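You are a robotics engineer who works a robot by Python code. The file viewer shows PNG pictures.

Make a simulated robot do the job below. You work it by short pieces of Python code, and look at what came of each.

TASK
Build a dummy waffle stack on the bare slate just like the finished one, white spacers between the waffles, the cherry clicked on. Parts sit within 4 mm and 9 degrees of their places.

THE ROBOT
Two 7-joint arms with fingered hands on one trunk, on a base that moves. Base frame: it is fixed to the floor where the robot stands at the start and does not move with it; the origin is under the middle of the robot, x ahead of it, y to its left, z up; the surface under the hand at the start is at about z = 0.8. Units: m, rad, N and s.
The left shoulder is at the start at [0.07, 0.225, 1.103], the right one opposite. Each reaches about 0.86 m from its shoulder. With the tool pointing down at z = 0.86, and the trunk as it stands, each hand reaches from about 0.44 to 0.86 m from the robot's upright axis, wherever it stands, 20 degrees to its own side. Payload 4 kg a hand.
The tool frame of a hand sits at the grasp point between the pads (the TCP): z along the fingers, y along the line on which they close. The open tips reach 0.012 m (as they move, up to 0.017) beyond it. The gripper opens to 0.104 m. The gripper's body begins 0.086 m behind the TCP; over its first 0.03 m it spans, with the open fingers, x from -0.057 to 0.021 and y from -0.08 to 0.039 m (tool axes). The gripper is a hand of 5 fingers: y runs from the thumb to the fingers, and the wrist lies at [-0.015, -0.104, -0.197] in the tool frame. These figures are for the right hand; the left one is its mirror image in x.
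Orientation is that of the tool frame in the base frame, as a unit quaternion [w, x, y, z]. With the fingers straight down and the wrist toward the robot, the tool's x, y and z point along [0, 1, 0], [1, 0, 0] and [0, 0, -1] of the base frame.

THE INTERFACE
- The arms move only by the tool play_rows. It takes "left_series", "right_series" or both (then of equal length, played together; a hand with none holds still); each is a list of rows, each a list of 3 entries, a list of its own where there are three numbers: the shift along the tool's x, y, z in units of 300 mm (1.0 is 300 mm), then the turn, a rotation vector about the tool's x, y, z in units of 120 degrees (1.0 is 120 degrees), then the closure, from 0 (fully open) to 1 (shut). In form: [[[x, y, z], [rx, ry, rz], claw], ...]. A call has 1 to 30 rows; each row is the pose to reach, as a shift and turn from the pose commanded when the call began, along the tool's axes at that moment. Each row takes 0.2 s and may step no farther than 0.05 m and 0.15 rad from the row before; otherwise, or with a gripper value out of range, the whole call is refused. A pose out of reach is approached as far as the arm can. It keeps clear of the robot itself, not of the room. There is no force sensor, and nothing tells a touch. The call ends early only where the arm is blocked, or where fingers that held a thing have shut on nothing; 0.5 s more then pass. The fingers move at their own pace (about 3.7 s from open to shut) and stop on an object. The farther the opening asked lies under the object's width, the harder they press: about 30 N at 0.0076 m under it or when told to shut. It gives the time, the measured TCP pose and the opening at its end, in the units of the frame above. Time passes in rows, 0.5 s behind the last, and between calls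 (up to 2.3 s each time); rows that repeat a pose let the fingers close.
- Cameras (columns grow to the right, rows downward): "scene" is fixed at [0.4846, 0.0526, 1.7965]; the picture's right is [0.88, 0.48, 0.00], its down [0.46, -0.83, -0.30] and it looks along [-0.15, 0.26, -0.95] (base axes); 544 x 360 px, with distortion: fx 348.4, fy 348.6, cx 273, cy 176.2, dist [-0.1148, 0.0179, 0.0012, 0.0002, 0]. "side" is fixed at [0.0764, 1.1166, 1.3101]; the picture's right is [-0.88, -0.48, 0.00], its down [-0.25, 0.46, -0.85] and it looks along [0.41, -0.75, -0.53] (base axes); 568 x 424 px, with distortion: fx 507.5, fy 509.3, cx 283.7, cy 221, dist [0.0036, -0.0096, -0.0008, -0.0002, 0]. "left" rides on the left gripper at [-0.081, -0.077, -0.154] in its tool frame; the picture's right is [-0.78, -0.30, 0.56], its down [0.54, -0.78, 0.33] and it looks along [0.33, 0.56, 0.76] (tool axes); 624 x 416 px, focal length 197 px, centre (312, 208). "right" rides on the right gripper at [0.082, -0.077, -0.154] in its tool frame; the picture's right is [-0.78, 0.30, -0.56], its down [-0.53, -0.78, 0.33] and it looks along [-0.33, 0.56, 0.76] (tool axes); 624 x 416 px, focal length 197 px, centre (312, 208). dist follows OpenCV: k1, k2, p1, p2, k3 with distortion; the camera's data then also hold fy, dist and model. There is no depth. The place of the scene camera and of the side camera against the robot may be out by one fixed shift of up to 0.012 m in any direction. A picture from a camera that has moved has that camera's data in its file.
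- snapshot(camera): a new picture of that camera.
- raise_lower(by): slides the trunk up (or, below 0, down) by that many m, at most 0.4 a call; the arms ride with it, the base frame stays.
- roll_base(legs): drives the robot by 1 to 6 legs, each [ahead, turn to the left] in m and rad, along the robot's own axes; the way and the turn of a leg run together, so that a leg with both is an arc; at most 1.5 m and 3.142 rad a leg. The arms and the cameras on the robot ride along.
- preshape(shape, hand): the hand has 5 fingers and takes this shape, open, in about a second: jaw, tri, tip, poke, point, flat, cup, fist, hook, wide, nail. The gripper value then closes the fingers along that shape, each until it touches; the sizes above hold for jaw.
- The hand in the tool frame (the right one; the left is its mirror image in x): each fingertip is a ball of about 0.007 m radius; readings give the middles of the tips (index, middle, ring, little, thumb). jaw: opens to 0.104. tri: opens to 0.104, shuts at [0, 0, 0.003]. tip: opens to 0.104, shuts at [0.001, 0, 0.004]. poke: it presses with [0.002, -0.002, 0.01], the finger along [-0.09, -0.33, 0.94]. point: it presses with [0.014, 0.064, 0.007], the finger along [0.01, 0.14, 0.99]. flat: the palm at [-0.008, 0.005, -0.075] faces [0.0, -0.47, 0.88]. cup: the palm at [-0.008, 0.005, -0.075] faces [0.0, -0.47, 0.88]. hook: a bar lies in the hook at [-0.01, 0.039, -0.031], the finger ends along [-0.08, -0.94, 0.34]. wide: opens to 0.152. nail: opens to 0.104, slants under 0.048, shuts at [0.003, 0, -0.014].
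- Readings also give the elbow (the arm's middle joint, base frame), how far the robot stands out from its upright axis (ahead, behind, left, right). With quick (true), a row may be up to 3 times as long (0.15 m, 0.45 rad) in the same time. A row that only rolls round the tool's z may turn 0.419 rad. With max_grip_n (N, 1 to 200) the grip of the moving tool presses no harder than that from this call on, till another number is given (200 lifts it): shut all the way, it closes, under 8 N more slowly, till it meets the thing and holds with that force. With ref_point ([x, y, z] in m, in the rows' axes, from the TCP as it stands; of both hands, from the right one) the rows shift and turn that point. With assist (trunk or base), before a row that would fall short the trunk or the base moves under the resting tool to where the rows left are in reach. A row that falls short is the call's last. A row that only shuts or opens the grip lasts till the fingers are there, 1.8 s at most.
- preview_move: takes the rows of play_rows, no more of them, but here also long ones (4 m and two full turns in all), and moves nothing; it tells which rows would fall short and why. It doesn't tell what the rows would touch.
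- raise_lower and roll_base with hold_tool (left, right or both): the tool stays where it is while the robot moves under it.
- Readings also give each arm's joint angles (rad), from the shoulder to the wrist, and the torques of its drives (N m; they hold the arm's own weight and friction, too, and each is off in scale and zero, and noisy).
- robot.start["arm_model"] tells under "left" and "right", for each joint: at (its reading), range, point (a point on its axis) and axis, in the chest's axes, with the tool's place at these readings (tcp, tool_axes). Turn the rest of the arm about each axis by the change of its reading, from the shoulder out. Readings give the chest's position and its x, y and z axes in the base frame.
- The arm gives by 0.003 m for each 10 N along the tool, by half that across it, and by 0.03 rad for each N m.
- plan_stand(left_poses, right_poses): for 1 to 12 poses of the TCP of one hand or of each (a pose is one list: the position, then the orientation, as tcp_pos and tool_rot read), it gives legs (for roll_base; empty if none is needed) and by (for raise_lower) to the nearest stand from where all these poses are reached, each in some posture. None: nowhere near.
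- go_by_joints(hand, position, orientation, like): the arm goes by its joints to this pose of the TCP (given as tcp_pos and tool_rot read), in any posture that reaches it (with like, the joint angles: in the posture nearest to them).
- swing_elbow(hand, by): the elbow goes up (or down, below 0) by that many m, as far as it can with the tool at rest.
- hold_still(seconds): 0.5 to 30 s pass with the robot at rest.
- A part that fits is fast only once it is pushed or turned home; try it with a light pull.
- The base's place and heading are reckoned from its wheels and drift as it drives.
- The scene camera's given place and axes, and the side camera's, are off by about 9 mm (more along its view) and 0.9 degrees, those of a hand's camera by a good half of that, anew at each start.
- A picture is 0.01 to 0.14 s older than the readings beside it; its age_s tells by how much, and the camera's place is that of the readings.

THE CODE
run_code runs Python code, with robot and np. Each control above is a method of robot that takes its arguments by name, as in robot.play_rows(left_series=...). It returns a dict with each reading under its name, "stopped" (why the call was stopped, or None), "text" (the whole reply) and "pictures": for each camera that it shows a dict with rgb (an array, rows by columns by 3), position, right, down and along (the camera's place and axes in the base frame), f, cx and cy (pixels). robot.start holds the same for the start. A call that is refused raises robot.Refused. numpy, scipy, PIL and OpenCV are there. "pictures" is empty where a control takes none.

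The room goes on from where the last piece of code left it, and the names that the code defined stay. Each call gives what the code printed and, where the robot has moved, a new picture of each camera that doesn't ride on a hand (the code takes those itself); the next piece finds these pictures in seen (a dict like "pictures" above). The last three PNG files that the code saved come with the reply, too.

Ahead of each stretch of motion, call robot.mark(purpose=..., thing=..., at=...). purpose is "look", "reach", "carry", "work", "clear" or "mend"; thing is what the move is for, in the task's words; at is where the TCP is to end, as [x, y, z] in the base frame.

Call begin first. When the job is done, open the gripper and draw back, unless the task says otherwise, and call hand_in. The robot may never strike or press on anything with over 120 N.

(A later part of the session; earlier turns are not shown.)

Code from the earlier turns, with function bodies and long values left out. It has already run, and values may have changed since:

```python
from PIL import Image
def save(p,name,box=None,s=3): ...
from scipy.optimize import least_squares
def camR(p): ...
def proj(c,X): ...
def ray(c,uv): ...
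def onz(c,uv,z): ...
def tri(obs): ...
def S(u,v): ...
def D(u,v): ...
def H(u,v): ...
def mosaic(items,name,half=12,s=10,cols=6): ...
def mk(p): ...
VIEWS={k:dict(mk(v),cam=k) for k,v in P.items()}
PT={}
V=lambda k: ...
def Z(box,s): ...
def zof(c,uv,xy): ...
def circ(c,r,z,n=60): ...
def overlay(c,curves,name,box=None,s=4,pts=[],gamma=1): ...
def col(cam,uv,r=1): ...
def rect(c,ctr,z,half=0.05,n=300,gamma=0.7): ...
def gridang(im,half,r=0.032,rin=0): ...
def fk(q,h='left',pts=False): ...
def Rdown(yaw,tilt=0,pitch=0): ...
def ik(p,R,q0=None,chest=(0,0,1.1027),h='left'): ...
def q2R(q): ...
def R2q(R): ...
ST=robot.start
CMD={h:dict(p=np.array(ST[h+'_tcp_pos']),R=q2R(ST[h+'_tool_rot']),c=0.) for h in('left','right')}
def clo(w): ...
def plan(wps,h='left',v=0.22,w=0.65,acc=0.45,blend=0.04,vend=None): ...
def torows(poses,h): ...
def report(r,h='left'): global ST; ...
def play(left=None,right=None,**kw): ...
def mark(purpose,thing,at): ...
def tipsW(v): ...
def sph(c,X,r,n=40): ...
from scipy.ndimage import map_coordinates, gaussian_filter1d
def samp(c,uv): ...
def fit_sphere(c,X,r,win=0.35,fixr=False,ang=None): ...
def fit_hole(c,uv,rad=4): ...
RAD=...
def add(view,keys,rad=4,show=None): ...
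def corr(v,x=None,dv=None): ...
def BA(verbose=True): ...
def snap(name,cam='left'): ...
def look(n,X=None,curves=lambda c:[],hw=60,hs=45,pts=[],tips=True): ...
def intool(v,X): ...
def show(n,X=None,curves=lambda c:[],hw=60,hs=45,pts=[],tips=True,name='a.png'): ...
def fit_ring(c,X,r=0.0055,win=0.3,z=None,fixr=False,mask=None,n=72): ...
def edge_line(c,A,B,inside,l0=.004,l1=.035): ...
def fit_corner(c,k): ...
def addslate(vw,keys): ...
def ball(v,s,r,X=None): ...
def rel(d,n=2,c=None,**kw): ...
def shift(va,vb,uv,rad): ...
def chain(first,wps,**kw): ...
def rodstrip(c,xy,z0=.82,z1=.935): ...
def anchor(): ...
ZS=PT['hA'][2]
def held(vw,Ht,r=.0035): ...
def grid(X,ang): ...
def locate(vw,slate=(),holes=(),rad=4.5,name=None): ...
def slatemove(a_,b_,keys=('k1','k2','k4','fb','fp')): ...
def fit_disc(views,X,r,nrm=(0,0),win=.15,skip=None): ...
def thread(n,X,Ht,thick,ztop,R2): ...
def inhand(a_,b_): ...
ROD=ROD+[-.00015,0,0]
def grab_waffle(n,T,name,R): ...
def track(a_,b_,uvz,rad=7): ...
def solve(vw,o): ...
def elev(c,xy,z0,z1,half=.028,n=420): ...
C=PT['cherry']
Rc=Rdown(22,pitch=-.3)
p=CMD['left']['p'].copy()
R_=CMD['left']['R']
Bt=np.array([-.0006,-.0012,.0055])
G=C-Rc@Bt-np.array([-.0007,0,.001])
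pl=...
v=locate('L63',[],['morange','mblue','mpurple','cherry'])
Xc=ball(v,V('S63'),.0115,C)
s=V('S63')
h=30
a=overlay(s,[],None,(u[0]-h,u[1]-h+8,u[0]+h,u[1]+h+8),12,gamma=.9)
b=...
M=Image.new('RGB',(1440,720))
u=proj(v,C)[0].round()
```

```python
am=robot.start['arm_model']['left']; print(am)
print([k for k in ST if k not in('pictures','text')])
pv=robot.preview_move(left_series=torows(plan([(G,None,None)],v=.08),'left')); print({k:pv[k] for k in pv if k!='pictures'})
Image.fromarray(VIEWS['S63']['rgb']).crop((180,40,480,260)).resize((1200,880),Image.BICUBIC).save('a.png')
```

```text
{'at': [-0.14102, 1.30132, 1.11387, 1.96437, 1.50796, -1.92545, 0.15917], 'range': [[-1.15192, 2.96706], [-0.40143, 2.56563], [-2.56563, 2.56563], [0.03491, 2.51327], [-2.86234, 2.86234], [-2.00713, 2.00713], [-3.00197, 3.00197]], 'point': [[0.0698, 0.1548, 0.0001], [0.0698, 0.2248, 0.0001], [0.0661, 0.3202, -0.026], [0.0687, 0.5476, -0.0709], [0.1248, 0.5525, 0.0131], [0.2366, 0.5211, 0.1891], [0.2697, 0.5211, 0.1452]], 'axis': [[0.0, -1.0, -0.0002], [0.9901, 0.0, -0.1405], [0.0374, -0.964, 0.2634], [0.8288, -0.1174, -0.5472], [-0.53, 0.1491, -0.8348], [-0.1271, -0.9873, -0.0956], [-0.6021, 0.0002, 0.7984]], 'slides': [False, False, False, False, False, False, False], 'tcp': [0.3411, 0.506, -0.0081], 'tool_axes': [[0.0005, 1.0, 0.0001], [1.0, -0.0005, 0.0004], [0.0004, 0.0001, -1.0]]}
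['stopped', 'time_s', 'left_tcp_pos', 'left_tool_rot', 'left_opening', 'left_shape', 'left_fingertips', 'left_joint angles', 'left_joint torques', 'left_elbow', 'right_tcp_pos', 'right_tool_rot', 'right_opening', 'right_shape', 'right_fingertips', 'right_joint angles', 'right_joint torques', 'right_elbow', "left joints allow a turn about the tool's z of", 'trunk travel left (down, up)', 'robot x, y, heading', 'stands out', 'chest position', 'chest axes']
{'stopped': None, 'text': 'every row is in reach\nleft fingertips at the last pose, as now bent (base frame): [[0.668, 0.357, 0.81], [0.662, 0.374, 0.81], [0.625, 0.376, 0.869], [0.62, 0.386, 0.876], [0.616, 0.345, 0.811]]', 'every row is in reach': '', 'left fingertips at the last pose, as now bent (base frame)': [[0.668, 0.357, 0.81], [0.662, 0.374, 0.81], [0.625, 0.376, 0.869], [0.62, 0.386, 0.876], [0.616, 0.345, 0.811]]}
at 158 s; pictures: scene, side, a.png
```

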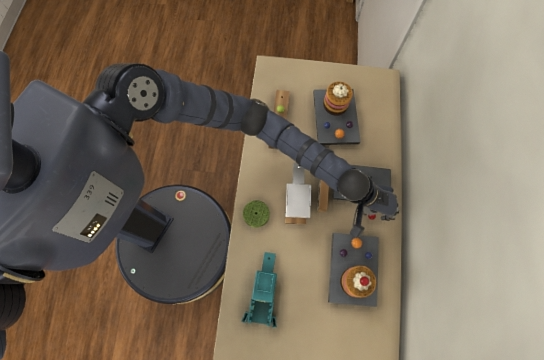

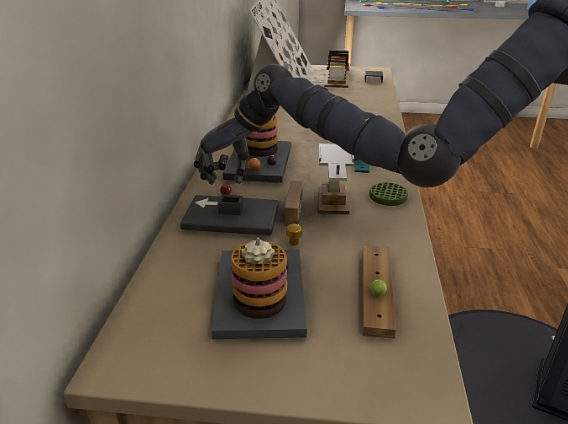

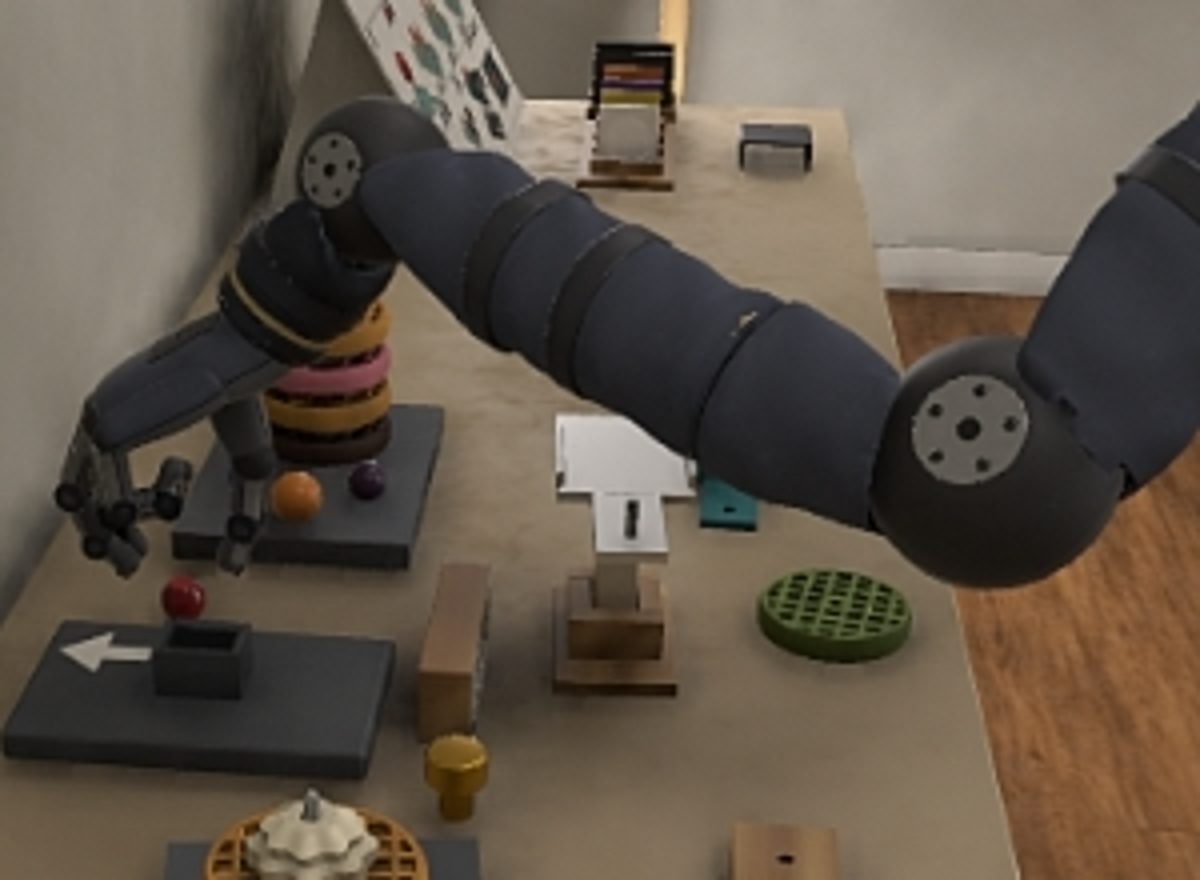

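```python
v=V('L63'); Bt=np.array([-.001,-.0011,.0051]); G=CMD['left']['p']+(Xc-v['Rt']@Bt-v['tcp']); print(G)
p=CMD['left']['p']
play([(p+(G-p)*f,Rc,clo(w)) for f,w in((.2,.037),(.6,.034),(.9,.031),(1,.030))],max_grip_n=6)
v,s=look(64,X=C,curves=lambda c:[sph(c,C,.0115)],hw=36,hs=30)
v=locate('L64',[],['morange','mblue','mpurple','cherry']); Xc2=ball(v,V('S64'),.0115,C)
```

```text
[0.6415 0.3554 0.812 ]
t 159.3 stop None tcp [0.6419 0.3551 0.8139] err mm [ 0.4 -0.3  1.9] deg [0.05 0.31 0.18] open 0.0318
  q [0.538, 0.522, -0.386, 1.346, 0.26, -1.178, 0.646] tau [14.59, 5.44, 4.16, 4.96, -0.17, 0.63, -0.14] chest [0.001, 0.0006, 1.2231]
  tips [[-0.008, 0.0218, 0.0037], [0.0086, 0.0221, 0.0032], [0.0249, -0.007, -0.0555], [0.0353, -0.0076, -0.0618], [0.0001, -0.0219, 0.0013]]
L64 camtcp-cmd [1.2 0.2 2.1] read-cmd [ 0.4 -0.3  1.9] rot [0.1  0.2  0.23]
L64 dv [-1.5 -0.2 -0.5 -0.1  0.2  0.2] tcp-cmd [-0.4  0.   1.5] {'morange': [-0.2, -0.3], 'mblue': [-0.0, 0.3], 'mpurple': [0.1, -0.0], 'cherry': [0.0, 0.1]}
ball [0.6399 0.3543 0.8081] q 0.84 0.79 res [-0.07 -0.13] tool [-0.0006 -0.0015  0.0054]
at 159 s; pictures: scene, side, a.png
```

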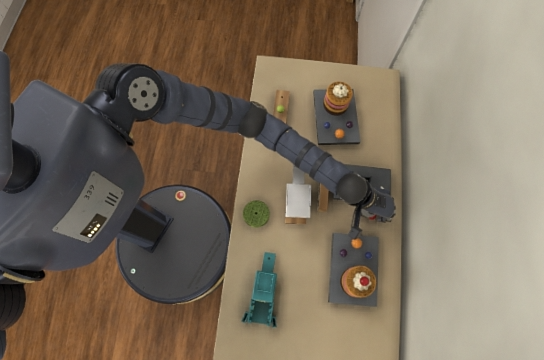

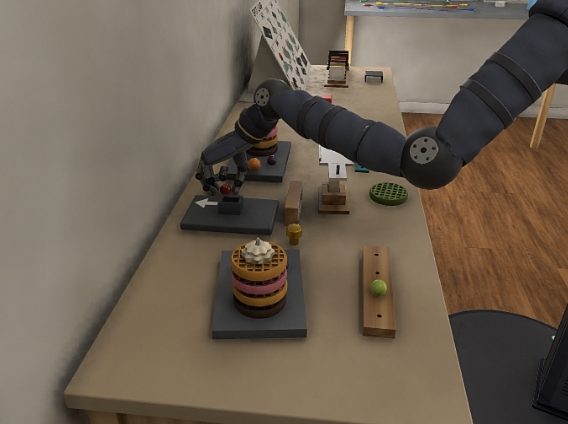

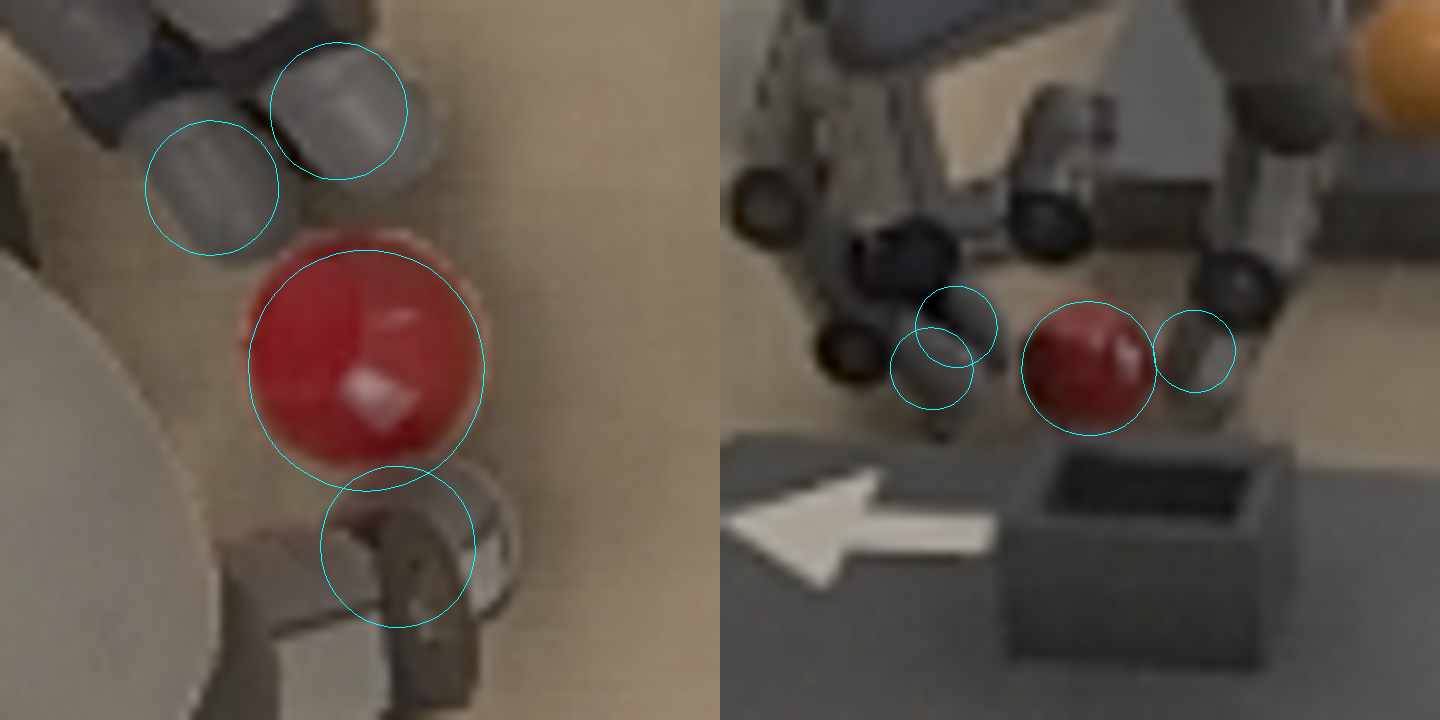

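```python
play([(G,Rc,1.0)],max_grip_n=7)
v,s=look(65,X=C,curves=lambda c:[],hw=36,hs=30,tips=False)
v=locate('L65',[],['morange','mblue','mpurple']); Xc3=ball(v,V('S65'),.0115,C)
uc=proj(V('L64'),Xc2)[0]
print(shift('L64','L65',uc,8), shift('S64','S65',proj(s,C)[0],4), shift('L64','L65',proj(v,PT['morange'])[0],26),fit_sphere(V('L64'),Xc2,.0115,fixr=True),fit_sphere(v,Xc3,.0115,fixr=True))
```

```text
t 160.8 stop None tcp [0.6418 0.3554 0.8143] err mm [ 0.3 -0.   2.3] deg [0.05 0.31 0.18] open 0.0171
  q [0.538, 0.522, -0.386, 1.346, 0.26, -1.178, 0.646] tau [14.28, 4.85, 4.23, 4.55, -0.18, 0.52, -0.16] chest [0.001, 0.0007, 1.2231]
  tips [[-0.0089, 0.0154, 0.0043], [0.0091, 0.0152, 0.0033], [0.0246, -0.0064, -0.0604], [0.036, -0.0077, -0.066], [0.0004, -0.0172, 0.0026]]
L65 camtcp-cmd [1.1 0.5 2.5] read-cmd [ 0.3 -0.   2.3] rot [0.1  0.18 0.25]
L65 dv [-1.4 -0.2 -0.8  0.   0.2 -0.1] tcp-cmd [-0.3  0.4  1.7] {'morange': [-0.2, -0.2], 'mblue': [0.1, 0.3], 'mpurple': [0.1, -0.0]}
ball [0.6407 0.3544 0.8085] q 0.71 0.52 res [-0.01 -0.02] tool [-0.0011 -0.001   0.0052]
[ 0.1103 -0.8695] [-0.3684 -0.1137] [0.6696 0.0238] (array([314.6557, 246.6424]), np.float64(0.0115), 0.8356164383561644) (array([314.6894, 245.774 ]), np.float64(0.0115), 0.7114427860696517)
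at 161 s; pictures: scene, side, a.png
```

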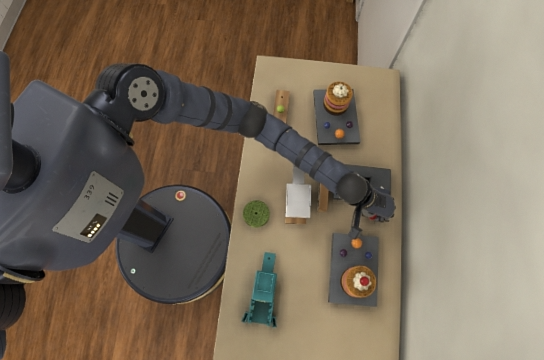

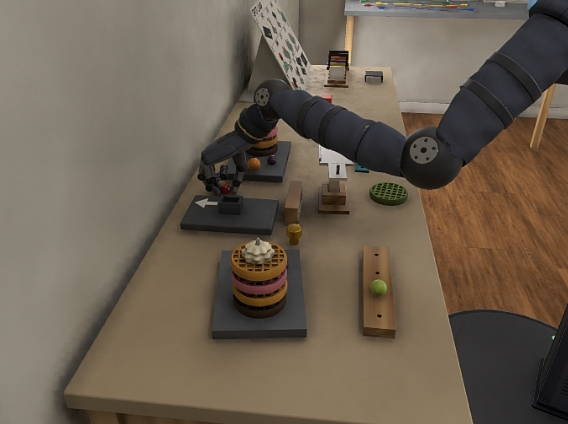

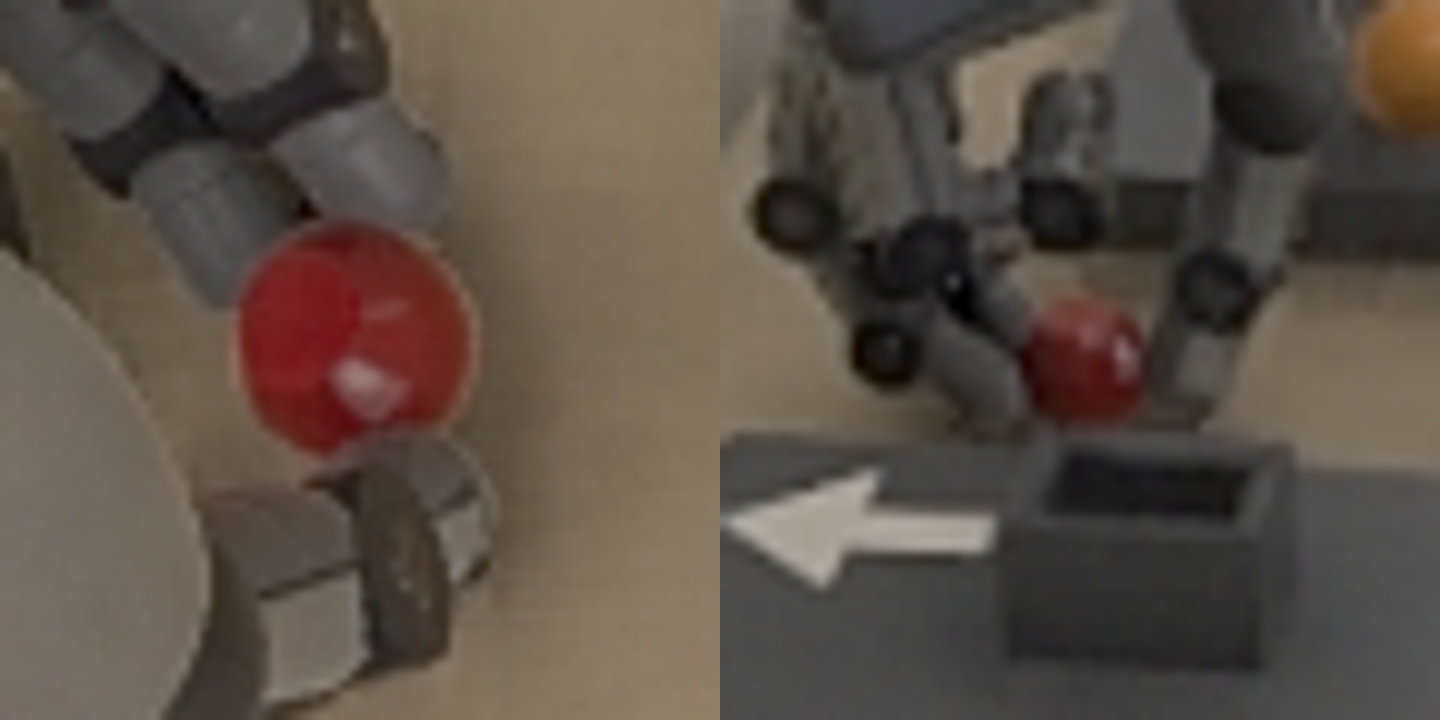

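```python
Bt=np.array([-.0011,-.001,.0052]); R3=Rdown(40,pitch=-.3); E=np.array([-.0008,.0004,.0012])
hov=ROD+[0,0,.0155]-R3@Bt-E; print(hov)
mark('carry','cherry',hov-[0,0,.015])
pl=plan([(np.r_[G[:2]+[-.003,.002],.93],None,None),(hov+[0,0,.03],R3,None),(hov,None,None)],blend=[.055,.02],v=.2,acc=.4)
print([round(x[0][2],3) for x in pl],[round(np.linalg.norm((x[0]-ROD)[:2]),3) for x in pl])
play(pl,max_grip_n=10)
v,s=look(66,hw=36,hs=30,tips=False)
v=locate('L66',['k1'],['fo','fb','fp']); Xb=ball(v,V('S66'),.0115,v['tcp']+v['Rt']@Bt); print((Xb-ROD)*1000, shift('L65','L66',uc,8),fit_sphere(v,Xb,.0115,fixr=True))
```

```text
[0.3934 0.6253 0.9446]
[np.float64(0.821), np.float64(0.845), np.float64(0.882), np.float64(0.918), np.float64(0.935), np.float64(0.941), np.float64(0.945), np.float64(0.95), np.float64(0.955), np.float64(0.96), np.float64(0.964), np.float64(0.969), np.float64(0.972), np.float64(0.953), np.float64(0.945)] [np.float64(0.366), np.float64(0.365), np.float64(0.364), np.float64(0.35), np.float64(0.316), np.float64(0.277), np.float64(0.239), np.float64(0.2), np.float64(0.161), np.float64(0.123), np.float64(0.084), np.float64(0.045), np.float64(0.009), np.float64(0.001), np.float64(0.001)]
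t 164.3 stop None tcp [0.3942 0.624  0.9444] err mm [ 0.8 -1.3 -0.2] deg [ 0.02 -0.12 -0.16] open 0.0148
  q [-0.295, 0.883, 0.709, 1.826, 0.681, -1.398, 0.433] tau [5.55, 13.18, 5.46, 3.14, -0.18, 0.84, -0.1] chest [0.0014, -0.0, 1.2225]
  tips [[-0.0085, 0.0139, 0.0039], [0.0093, 0.0143, 0.0038], [0.025, -0.0052, -0.065], [0.0368, -0.0057, -0.0702], [0.0004, -0.0172, 0.0026]]
L66 camtcp-cmd [-0.6 -0.1  1. ] read-cmd [ 0.8 -1.3 -0.2] rot [ 0.06 -0.   -0.11]
L66 dv [ 0.7 -0.1 -0.5  0.   0.1 -0.2] tcp-cmd [ 0.  -0.2  0.5] {'k1': [-0.1, 0.1], 'fo': [0.1, -0.0], 'fb': [-0.1, 0.0], 'fp': [0.2, -0.2]}
ball [0.3935 0.6234 0.9391] q 0.57 0.4 res [0.04 0.18] tool [-0.0013 -0.0011  0.006 ]
[ 0.8859 -0.8503 13.9697] [-0.1944  0.4244] (array([315.2779, 245.7321]), np.float64(0.0115), 0.57421875)
at 164 s; pictures: scene, side, a.png
```

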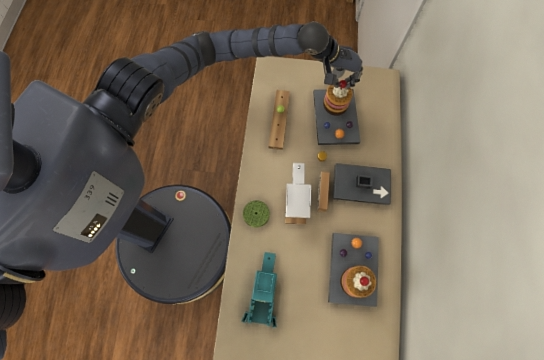

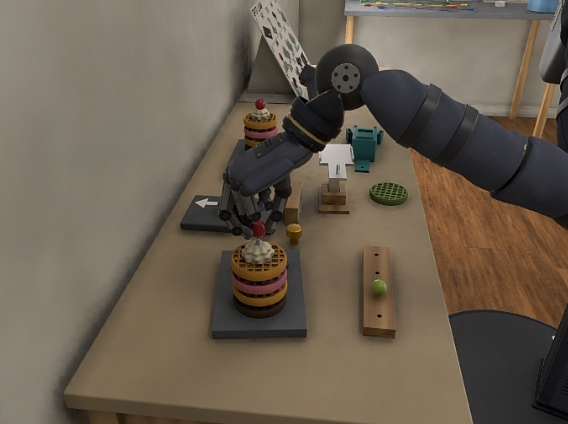

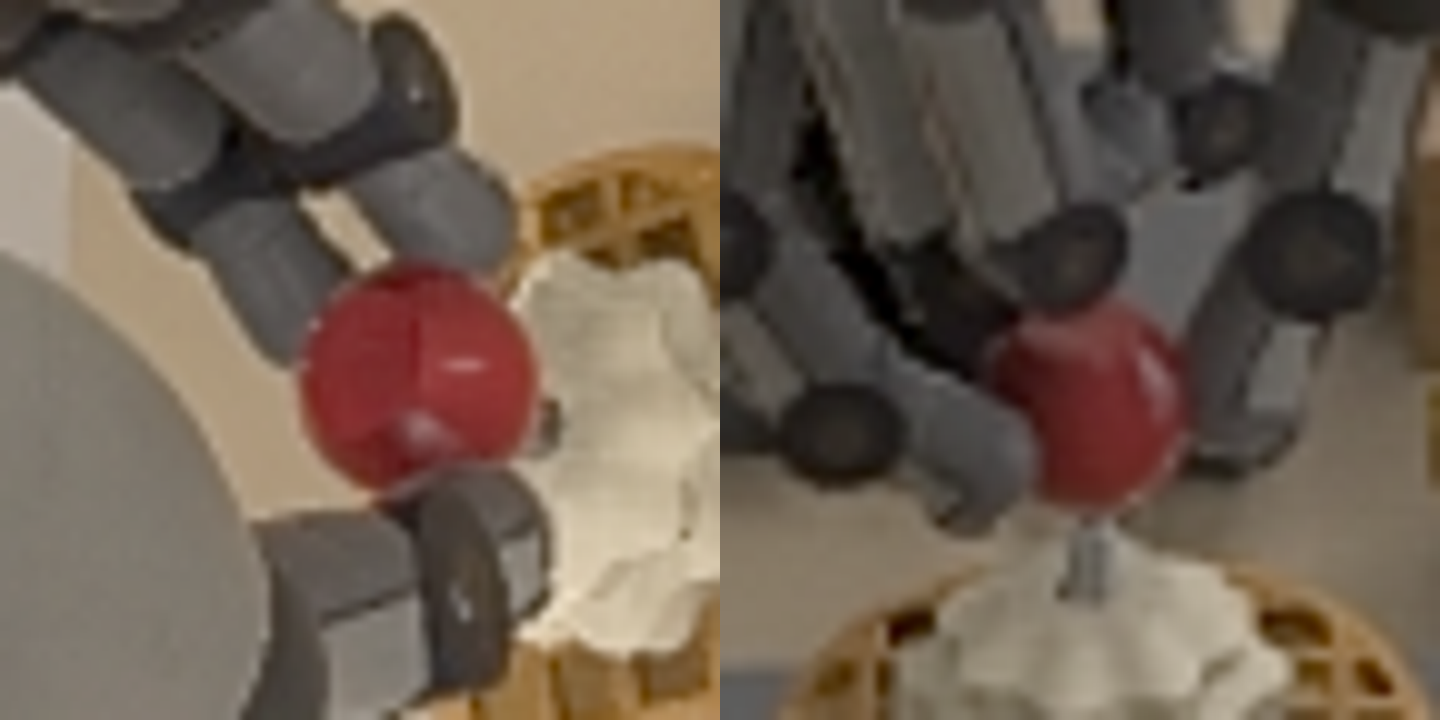

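```python
def redfit(c,X,r=.0114,ang=None,dbg=False):
    d=X-c['t']; d/=np.linalg.norm(d); a=c['R'][:,0]-d*(d@c['R'][:,0]); a/=np.linalg.norm(a); b=np.cross(d,a)
    t=np.radians(np.arange(0,360,5) if ang is None else ang); x=np.zeros(2)
    for it in range(3):
        rs=r*np.linspace(.7,1.3,61); A=x[0]+np.cos(t)[:,None]*rs; B=x[1]+np.sin(t)[:,None]*rs
        I=samp(c,proj(c,(X+A[...,None]*a+B[...,None]*b).reshape(-1,3)).reshape(len(t),61,2)); Rd=I[...,0]-I[...,1]
        g=-gaussian_filter1d(Rd,2,axis=1,order=1); j=g.argmax(1); i=np.arange(len(t)); ea,eb=A[i,j],B[i,j]
        f=least_squares(lambda y:(np.hypot(ea-y[0],eb-y[1])-r)*1000,x,loss='cauchy',f_scale=.3,x_scale=.001); x=f.x
    if dbg: print(np.round(f.fun,1))
    return proj(c,X+x[0]*a+x[1]*b)[0]
v=V('L66'); s=V('S66'); sc=snap('T66','scene')
u1=redfit(v,Xb,dbg=True); u2=redfit(s,Xb,dbg=True)
Xr=tri([(v,u1),(s,u2)]); print(u1,u2,(Xr-ROD)*1000,intool(v,Xr),proj(v,Xr)-u1,proj(s,Xr)-u2)
print('L64',redfit(V('L64'),Xc2),'L65',redfit(V('L65'),Xc3))
cv=lambda X:(lambda c:[sph(c,X,.0114),circ(X,.0063,X[2]+.0100)])
ims=[]
for k,X_ in(('L64',Xc2),('L66',Xr),('S66',Xr)):
    c=V(k); u=proj(c,X_)[0].round(); h=16
    ims.append(overlay(c,[],None,(u[0]-h,u[1]-h,u[0]+h,u[1]+h),15,gamma=.8)); ims.append(overlay(c,cv(X_)(c),None,(u[0]-h,u[1]-h,u[0]+h,u[1]+h),15,gamma=.8,pts=[ROD,ROD-[0,0,.01]]))
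M=Image.new('RGB',(1440,960))
for i,im in enumerate(ims): M.paste(im,(480*(i//2),480*(i%2)))
M.save('a.png')
```

```text
[ 0.5  0.6  0.6  0.8  0.8  0.8  0.6  0.4 -0.1 -0.9 -1.9 -2.3 -2.7 -2.9 -3.  -3.  -2.9 -2.7 -2.5 -2.3 -1.8 -1.6  1.3  1.8  1.1  0.1 -0.   0.1 -0.
 -0.3  0.2  0.3 -0.  -0.1  0.1  0.1 -0.1  0.1  0.2  0.4  0.2  0.2  0.2  0.2  0.1 -0.1 -0.1 -0.3 -0.8 -1.  -1.4 -1.5  0.1  0.4  0.1  0.2 -0.1 -0.1
  0.   0.1  0.1 -0.2 -0.4 -0.4 -0.3 -0.3 -0.1  0.3  0.1  0.4  0.6  0.4]
[-0.3 -0.1  0.   0.  -0.1 -0.2 -0.2 -0.3  0.1  0.   0.   0.2  0.3  0.4  0.4  0.8  0.9  0.2  0.7  0.5  0.6  0.8  0.4  0.1 -1.8 -2.1 -2.5 -2.8 -3.
 -3.1 -3.1 -3.1 -3.1 -3.1 -3.1 -2.9 -3.  -3.   0.4  0.3 -0.   0.   0.5  1.   1.   0.4  0.4  0.4  0.2 -1.2 -1.2 -1.4 -1.7 -1.1 -0.7 -0.3 -0.   0.8
  0.7  0.5  0.4  0.4  0.5  0.5  0.3  0.2  0.4  0.4  0.2  0.  -0.2 -0.2]
[315.2616 245.7263] [257.169  228.2126] [ 0.9219 -0.851  14.0361] [-0.0014 -0.0011  0.0059] [[0.0263 0.135 ]] [[-0.0942 -0.0307]]
L64 [314.6882 246.5154] L65 [314.9314 245.7227]
at 164 s; pictures: a.png
```

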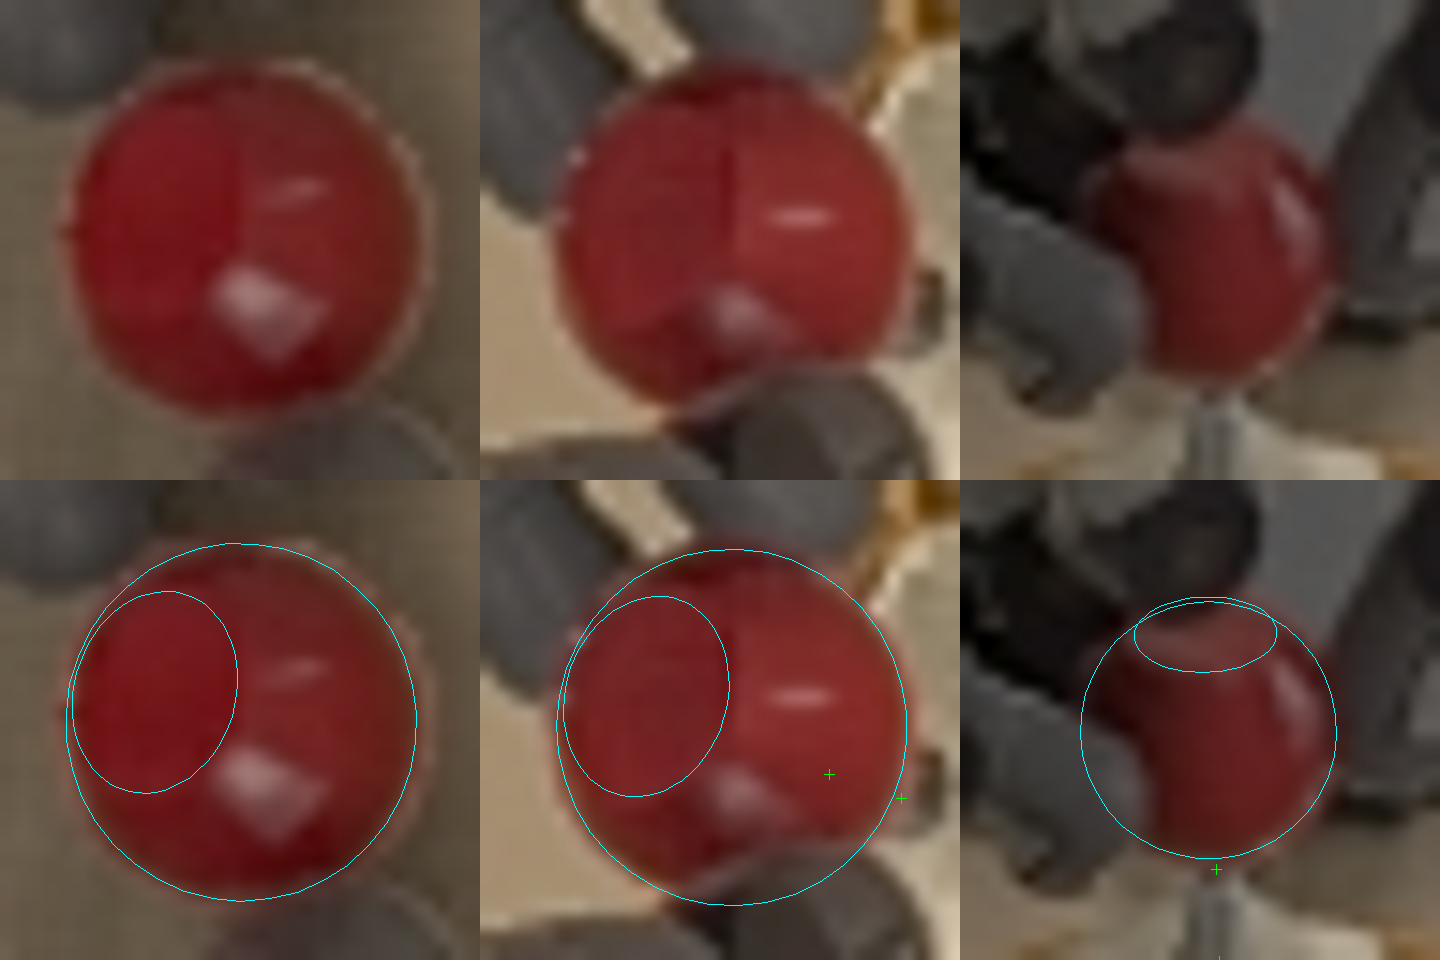

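```python
p0=CMD['left']['p'].copy(); pc=p0+[-.0008,.0010,0]
play([(pc-[0,0,d],R3,1.0) for d in (.001,.004,.0075)],max_grip_n=14)
def meas(n,Xg):
    v,s=look(n,hw=36,hs=30,tips=False); v=locate('L%s'%n,['k1'],['fo','fb','fp'])
    for _ in range(2):
        u1=redfit(v,Xg); u2=redfit(s,Xg); Xg=tri([(v,u1),(s,u2)])
    print('uL',u1.round(2),'uS',u2.round(2),'ball-ROD mm',((Xg-ROD)*1000).round(1),'z',Xg[2].round(4),'tool',intool(v,Xg)); return Xg
X67=meas(67,Xr+[-.0008,.001,-.0075])
```

```text
t 165.3 stop None tcp [0.3934 0.6264 0.938 ] err mm [0.8 0.1 0.9] deg [ 0.02  0.13 -0.16] open 0.0136
  q [-0.298, 0.871, 0.703, 1.815, 0.672, -1.379, 0.426] tau [4.3, 13.44, 5.47, 2.86, -0.33, 0.95, -0.11] chest [0.0015, -0.0002, 1.2225]
  tips [[-0.0085, 0.0139, 0.0039], [0.0094, 0.0137, 0.0029], [0.025, -0.0052, -0.065], [0.0368, -0.0057, -0.0702], [0.0003, -0.0161, 0.0033]]
L67 camtcp-cmd [-0.3 -0.7 -0.8] read-cmd [0.8 0.1 0.9] rot [ 0.05  0.07 -0.1 ]
L67 dv [ 0.7  0.8  1.   0.  -0.1 -0.2] tcp-cmd [0.4 0.2 0.1] {'k1': [0.0, 0.0], 'fo': [0.2, 0.0], 'fb': [-0.3, 0.0], 'fp': [-0.0, -0.1]}
uL [315.17 245.86] uS [257.19 233.7 ] ball-ROD mm [0.3 0.5 6.3] z 0.9314 tool [-0.0013 -0.0012  0.0058]
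at 165 s; pictures: scene, side, a.png
```

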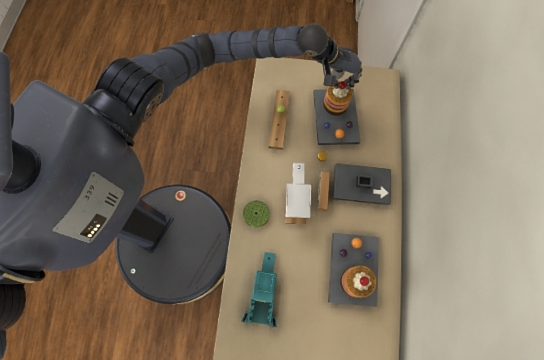

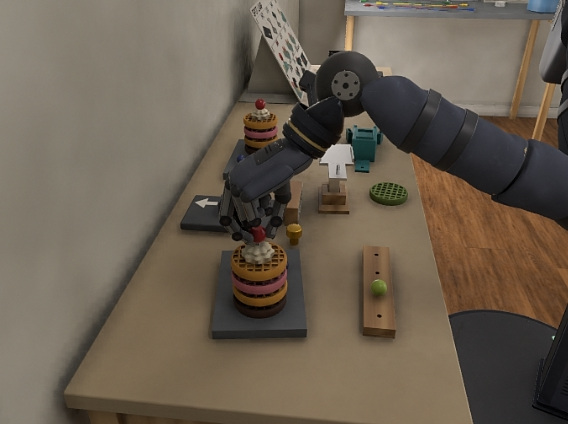

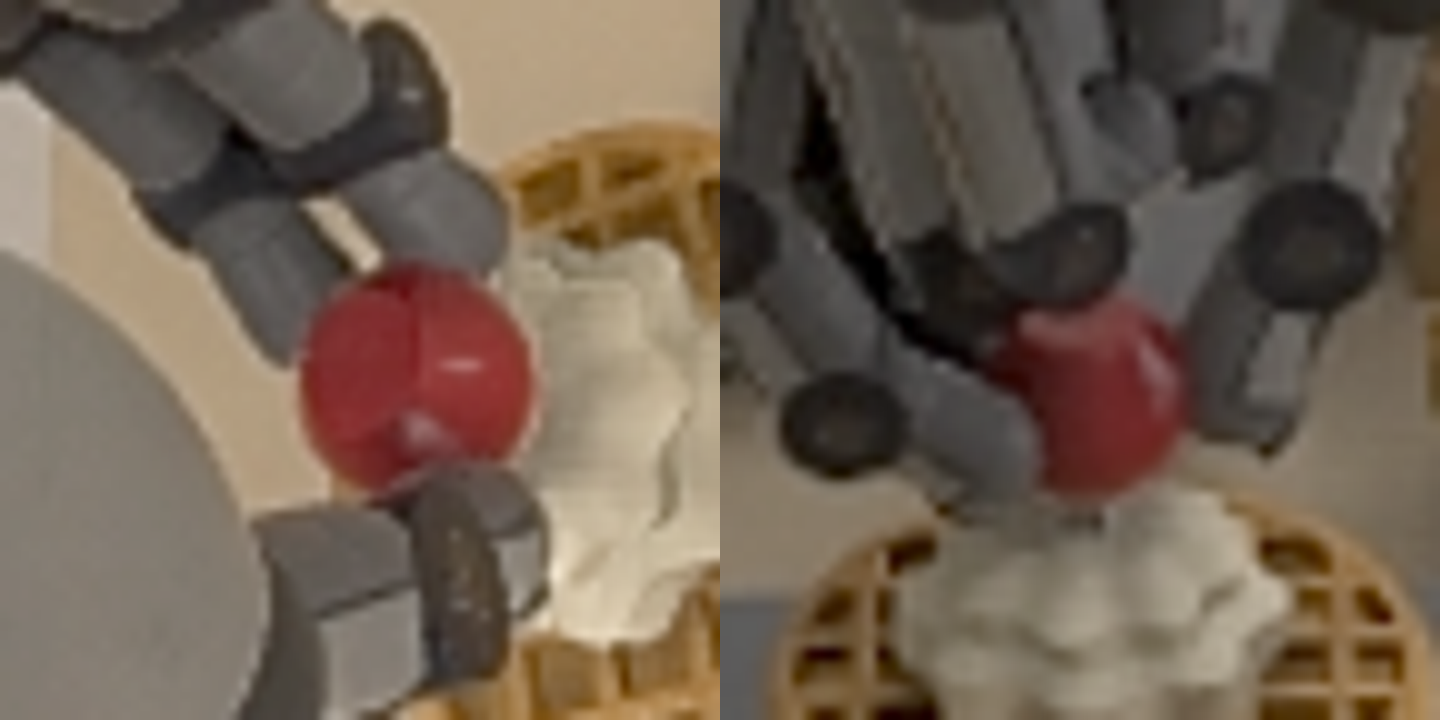

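```python
p1=CMD['left']['p'].copy()+[-.0001,-.0002,0]
mark('work','cherry',p1-[0,0,.006])
play([(p1-[0,0,d],R3,1.0) for d in (.002,.005,.0075,.0098)],max_grip_n=18)
X68=meas(68,X67-[0,0,.005])
```

```text
t 166.3 stop None tcp [0.3934 0.6267 0.9328] err mm [0.9 0.6 5.5] deg [ 0.13 -0.17 -0.16] open 0.015
  q [-0.304, 0.859, 0.7, 1.813, 0.663, -1.36, 0.421] tau [3.08, 12.26, 4.21, 0.42, -0.58, 0.33, -0.26] chest [0.0013, -0.001, 1.2216]
  tips [[-0.0082, 0.013, 0.0036], [0.0093, 0.0129, 0.003], [0.025, -0.0052, -0.065], [0.0368, -0.0057, -0.0702], [0.0003, -0.0161, 0.0033]]
L68 camtcp-cmd [-0.3 -1.6  3.5] read-cmd [0.9 0.6 5.5] rot [ 0.23 -0.28 -0.09]
L68 dv [ 0.3  1.3  0.4  0.1  0.  -0.5] tcp-cmd [-0.  -0.2  3.9] {'k1': [0.1, 0.0], 'fo': [0.2, 0.1], 'fb': [-0.6, 0.0], 'fp': [0.1, -0.2]}
uL [314.71 245.75] uS [257.79 236.82] ball-ROD mm [-0.2 -0.1  1.1] z 0.9262 tool [-0.0013 -0.0012  0.005 ]
at 166 s; pictures: scene, side, a.png
```

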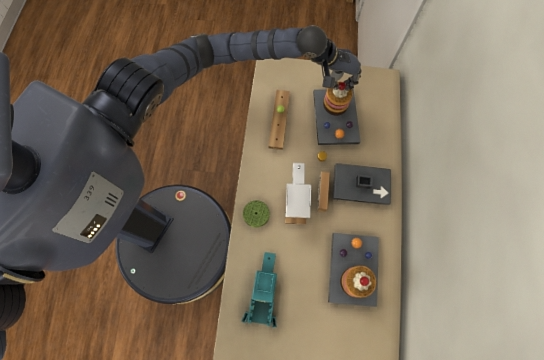

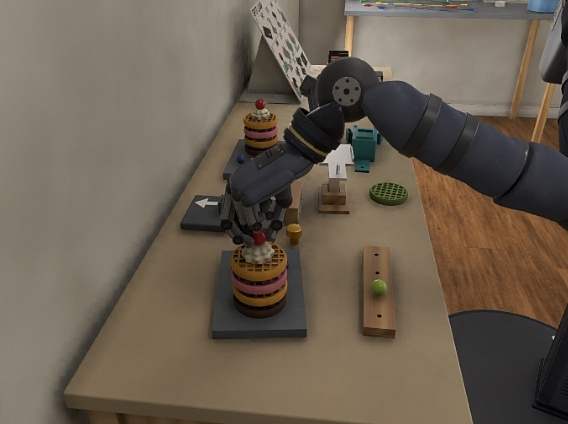

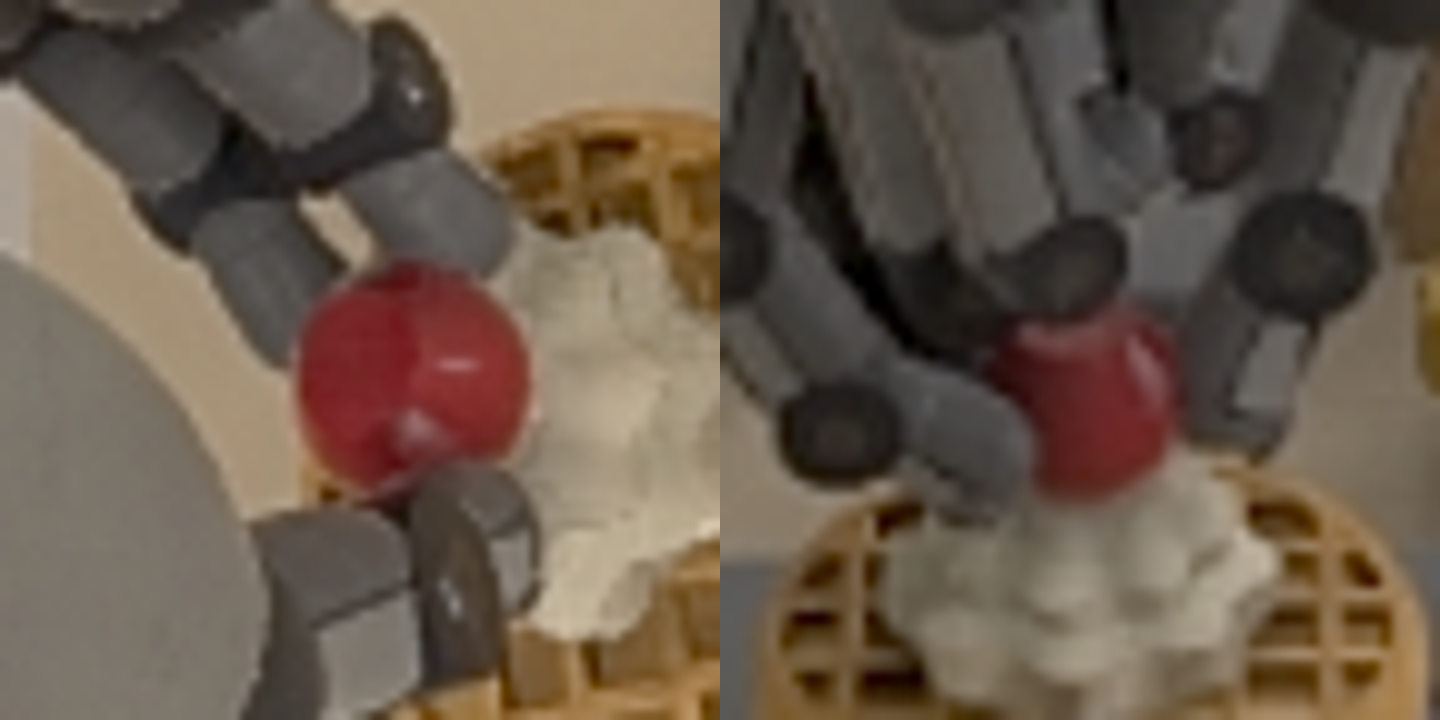

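```python
play([(p1-[0,0,d],R3,1.0) for d in (.011,.0122)])
X69=meas(69,X68); Image.open('a.png').save('b.png')
us=proj(V('S68'),X68)[0]
print('cherry side shift 68->69',shift('S68','S69',us+[3,3],5))
v=V('L69'); over=(v['tcp']-v['cmd'])[2]-.0003; print('over',over)
```

```text
t 166.9 stop None tcp [0.3933 0.6265 0.9325] err mm [0.8 0.4 7.6] deg [ 0.29 -0.37 -0.16] open 0.0149
  q [-0.304, 0.855, 0.7, 1.813, 0.661, -1.356, 0.421] tau [1.46, 9.74, 3.12, 0.35, -0.37, -0.21, -0.31] chest [0.0011, -0.0012, 1.2216]
  tips [[-0.0096, 0.0143, 0.0035], [0.0096, 0.0136, 0.0031], [0.025, -0.0052, -0.065], [0.0368, -0.0057, -0.0702], [0.0003, -0.0161, 0.0033]]
L69 camtcp-cmd [ 0.8 -0.4  7.8] read-cmd [0.8 0.4 7.6] rot [ 0.36 -0.35 -0.15]
L69 dv [-0.7  0.1 -1.4  0.1  0.3 -0.5] tcp-cmd [ 0.1 -0.4  6.4] {'k1': [0.0, 0.2], 'fo': [0.2, 0.1], 'fb': [-0.4, -0.1], 'fp': [0.1, -0.1]}
uL [314.5  245.67] uS [257.73 237.13] ball-ROD mm [-0.1  0.3  0.9] z 0.926 tool [-0.0008 -0.001   0.0054]
cherry side shift 68->69 [-0.0132  0.0062]
over 0.00614305942411616
at 167 s; pictures: scene, side, a.png, b.png
```

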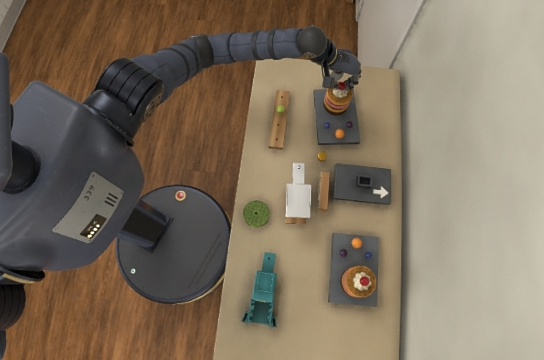

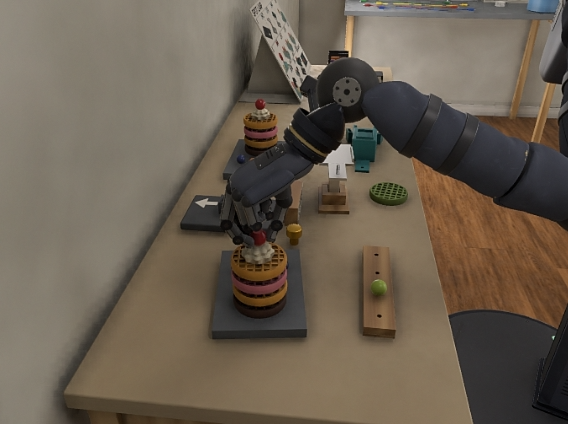

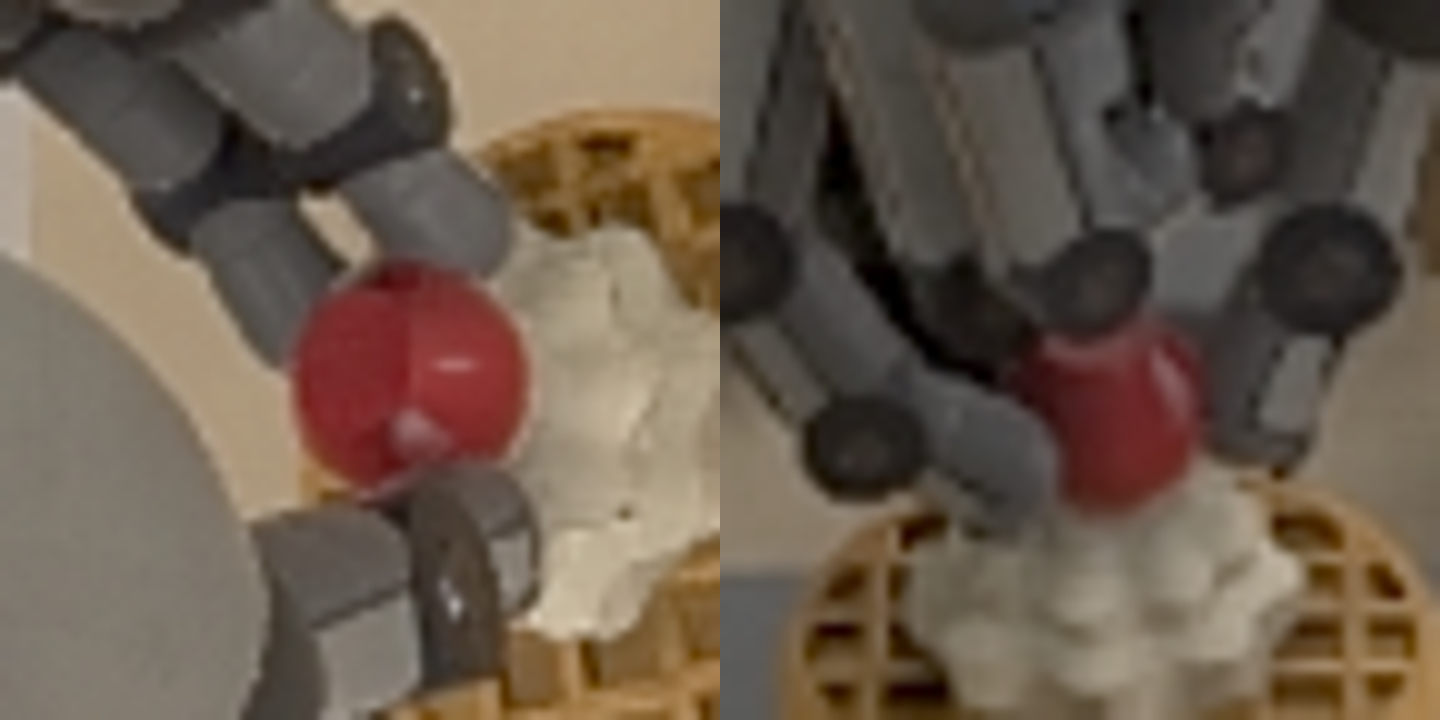

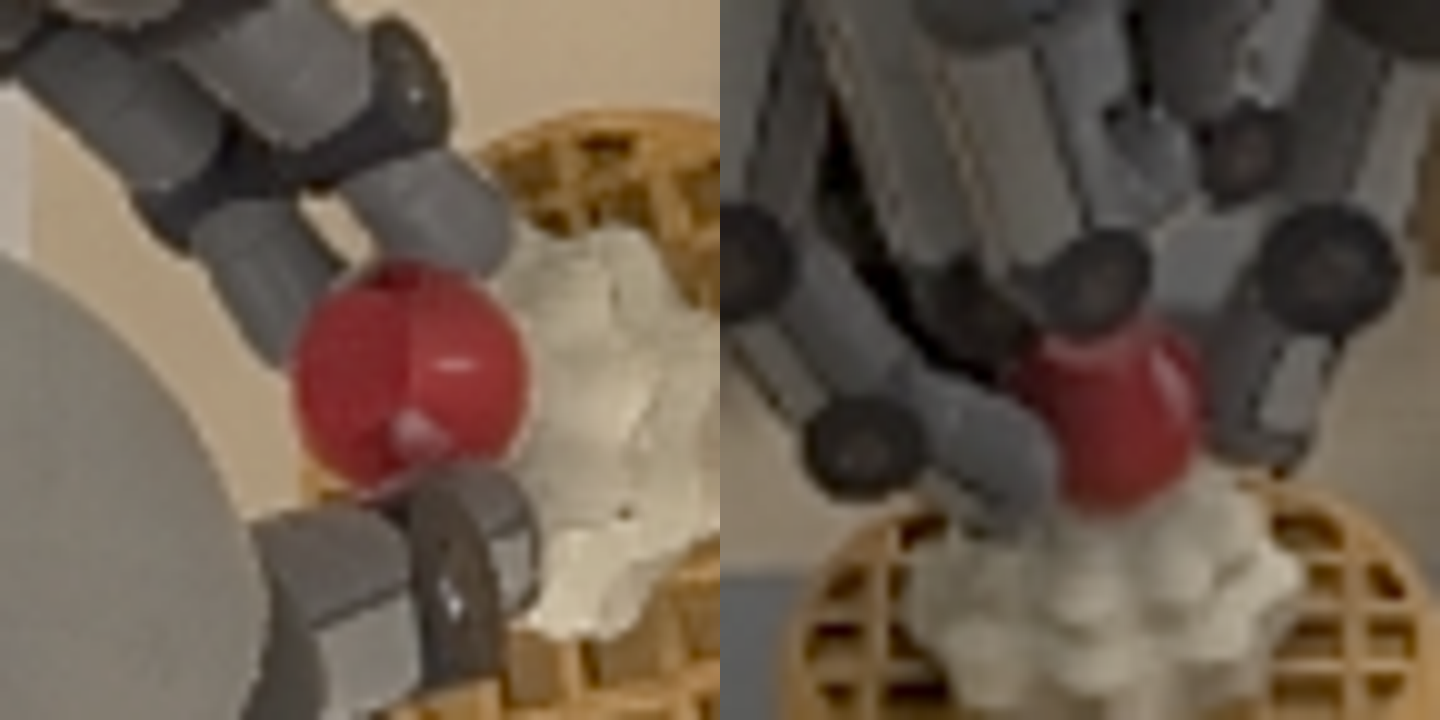

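```python
play([(p1-[0,0,d],R3,1.0) for d in (.009,.0055,.0032)])
X70=meas(70,X68)
print('cherry side shift',shift('S69','S70',us+[3,3],5),'cream',shift('S69','S70',us+[0,19],7))
slatemove('S69','S70',('k1','k3','k4'))
print('hand view: orange',shift('L69','L70',proj(V('L69'),PT['fo'])[0],18),'waffle',shift('L69','L70',np.array([345.,235]),8))
```

```text
t 167.8 stop None tcp [0.3941 0.6261 0.9327] err mm [ 1.6 -0.  -1.2] deg [-0.03  0.03 -0.16] open 0.0144
  q [-0.302, 0.862, 0.702, 1.815, 0.668, -1.37, 0.422] tau [5.0, 14.62, 7.07, 2.86, -0.68, 0.74, -0.22] chest [0.0014, -0.0001, 1.2219]
  tips [[-0.0096, 0.0143, 0.0035], [0.0096, 0.0136, 0.0031], [0.025, -0.0052, -0.065], [0.0368, -0.0057, -0.0702], [0.0003, -0.0161, 0.0033]]
L70 camtcp-cmd [-0.   0.4 -0.2] read-cmd [ 1.6 -0.  -1.2] rot [ 0.05  0.02 -0.05]
L70 dv [ 0.  -0.7 -1.5  0.   0.2 -0.5] tcp-cmd [ 0.  -0.3 -1.7] {'k1': [0.0, 0.2], 'fo': [0.2, 0.1], 'fb': [-0.3, -0.1], 'fp': [0.1, -0.1]}
uL [314.99 245.87] uS [257.87 236.95] ball-ROD mm [-0.3  0.1  1.1] z 0.9262 tool [-0.001  -0.0011  0.006 ]
cherry side shift [-0.018   0.0052] cream [-0.0118 -0.0115]
slate shift px {'k1': [0.0, 0.0], 'k3': [0.0, -0.0], 'k4': [0.01, -0.03]} ref [-0. -0.]
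hand view: orange [-0.2667 -0.3277] waffle [0.1335 0.0949]
at 168 s; pictures: scene, side, a.png
```

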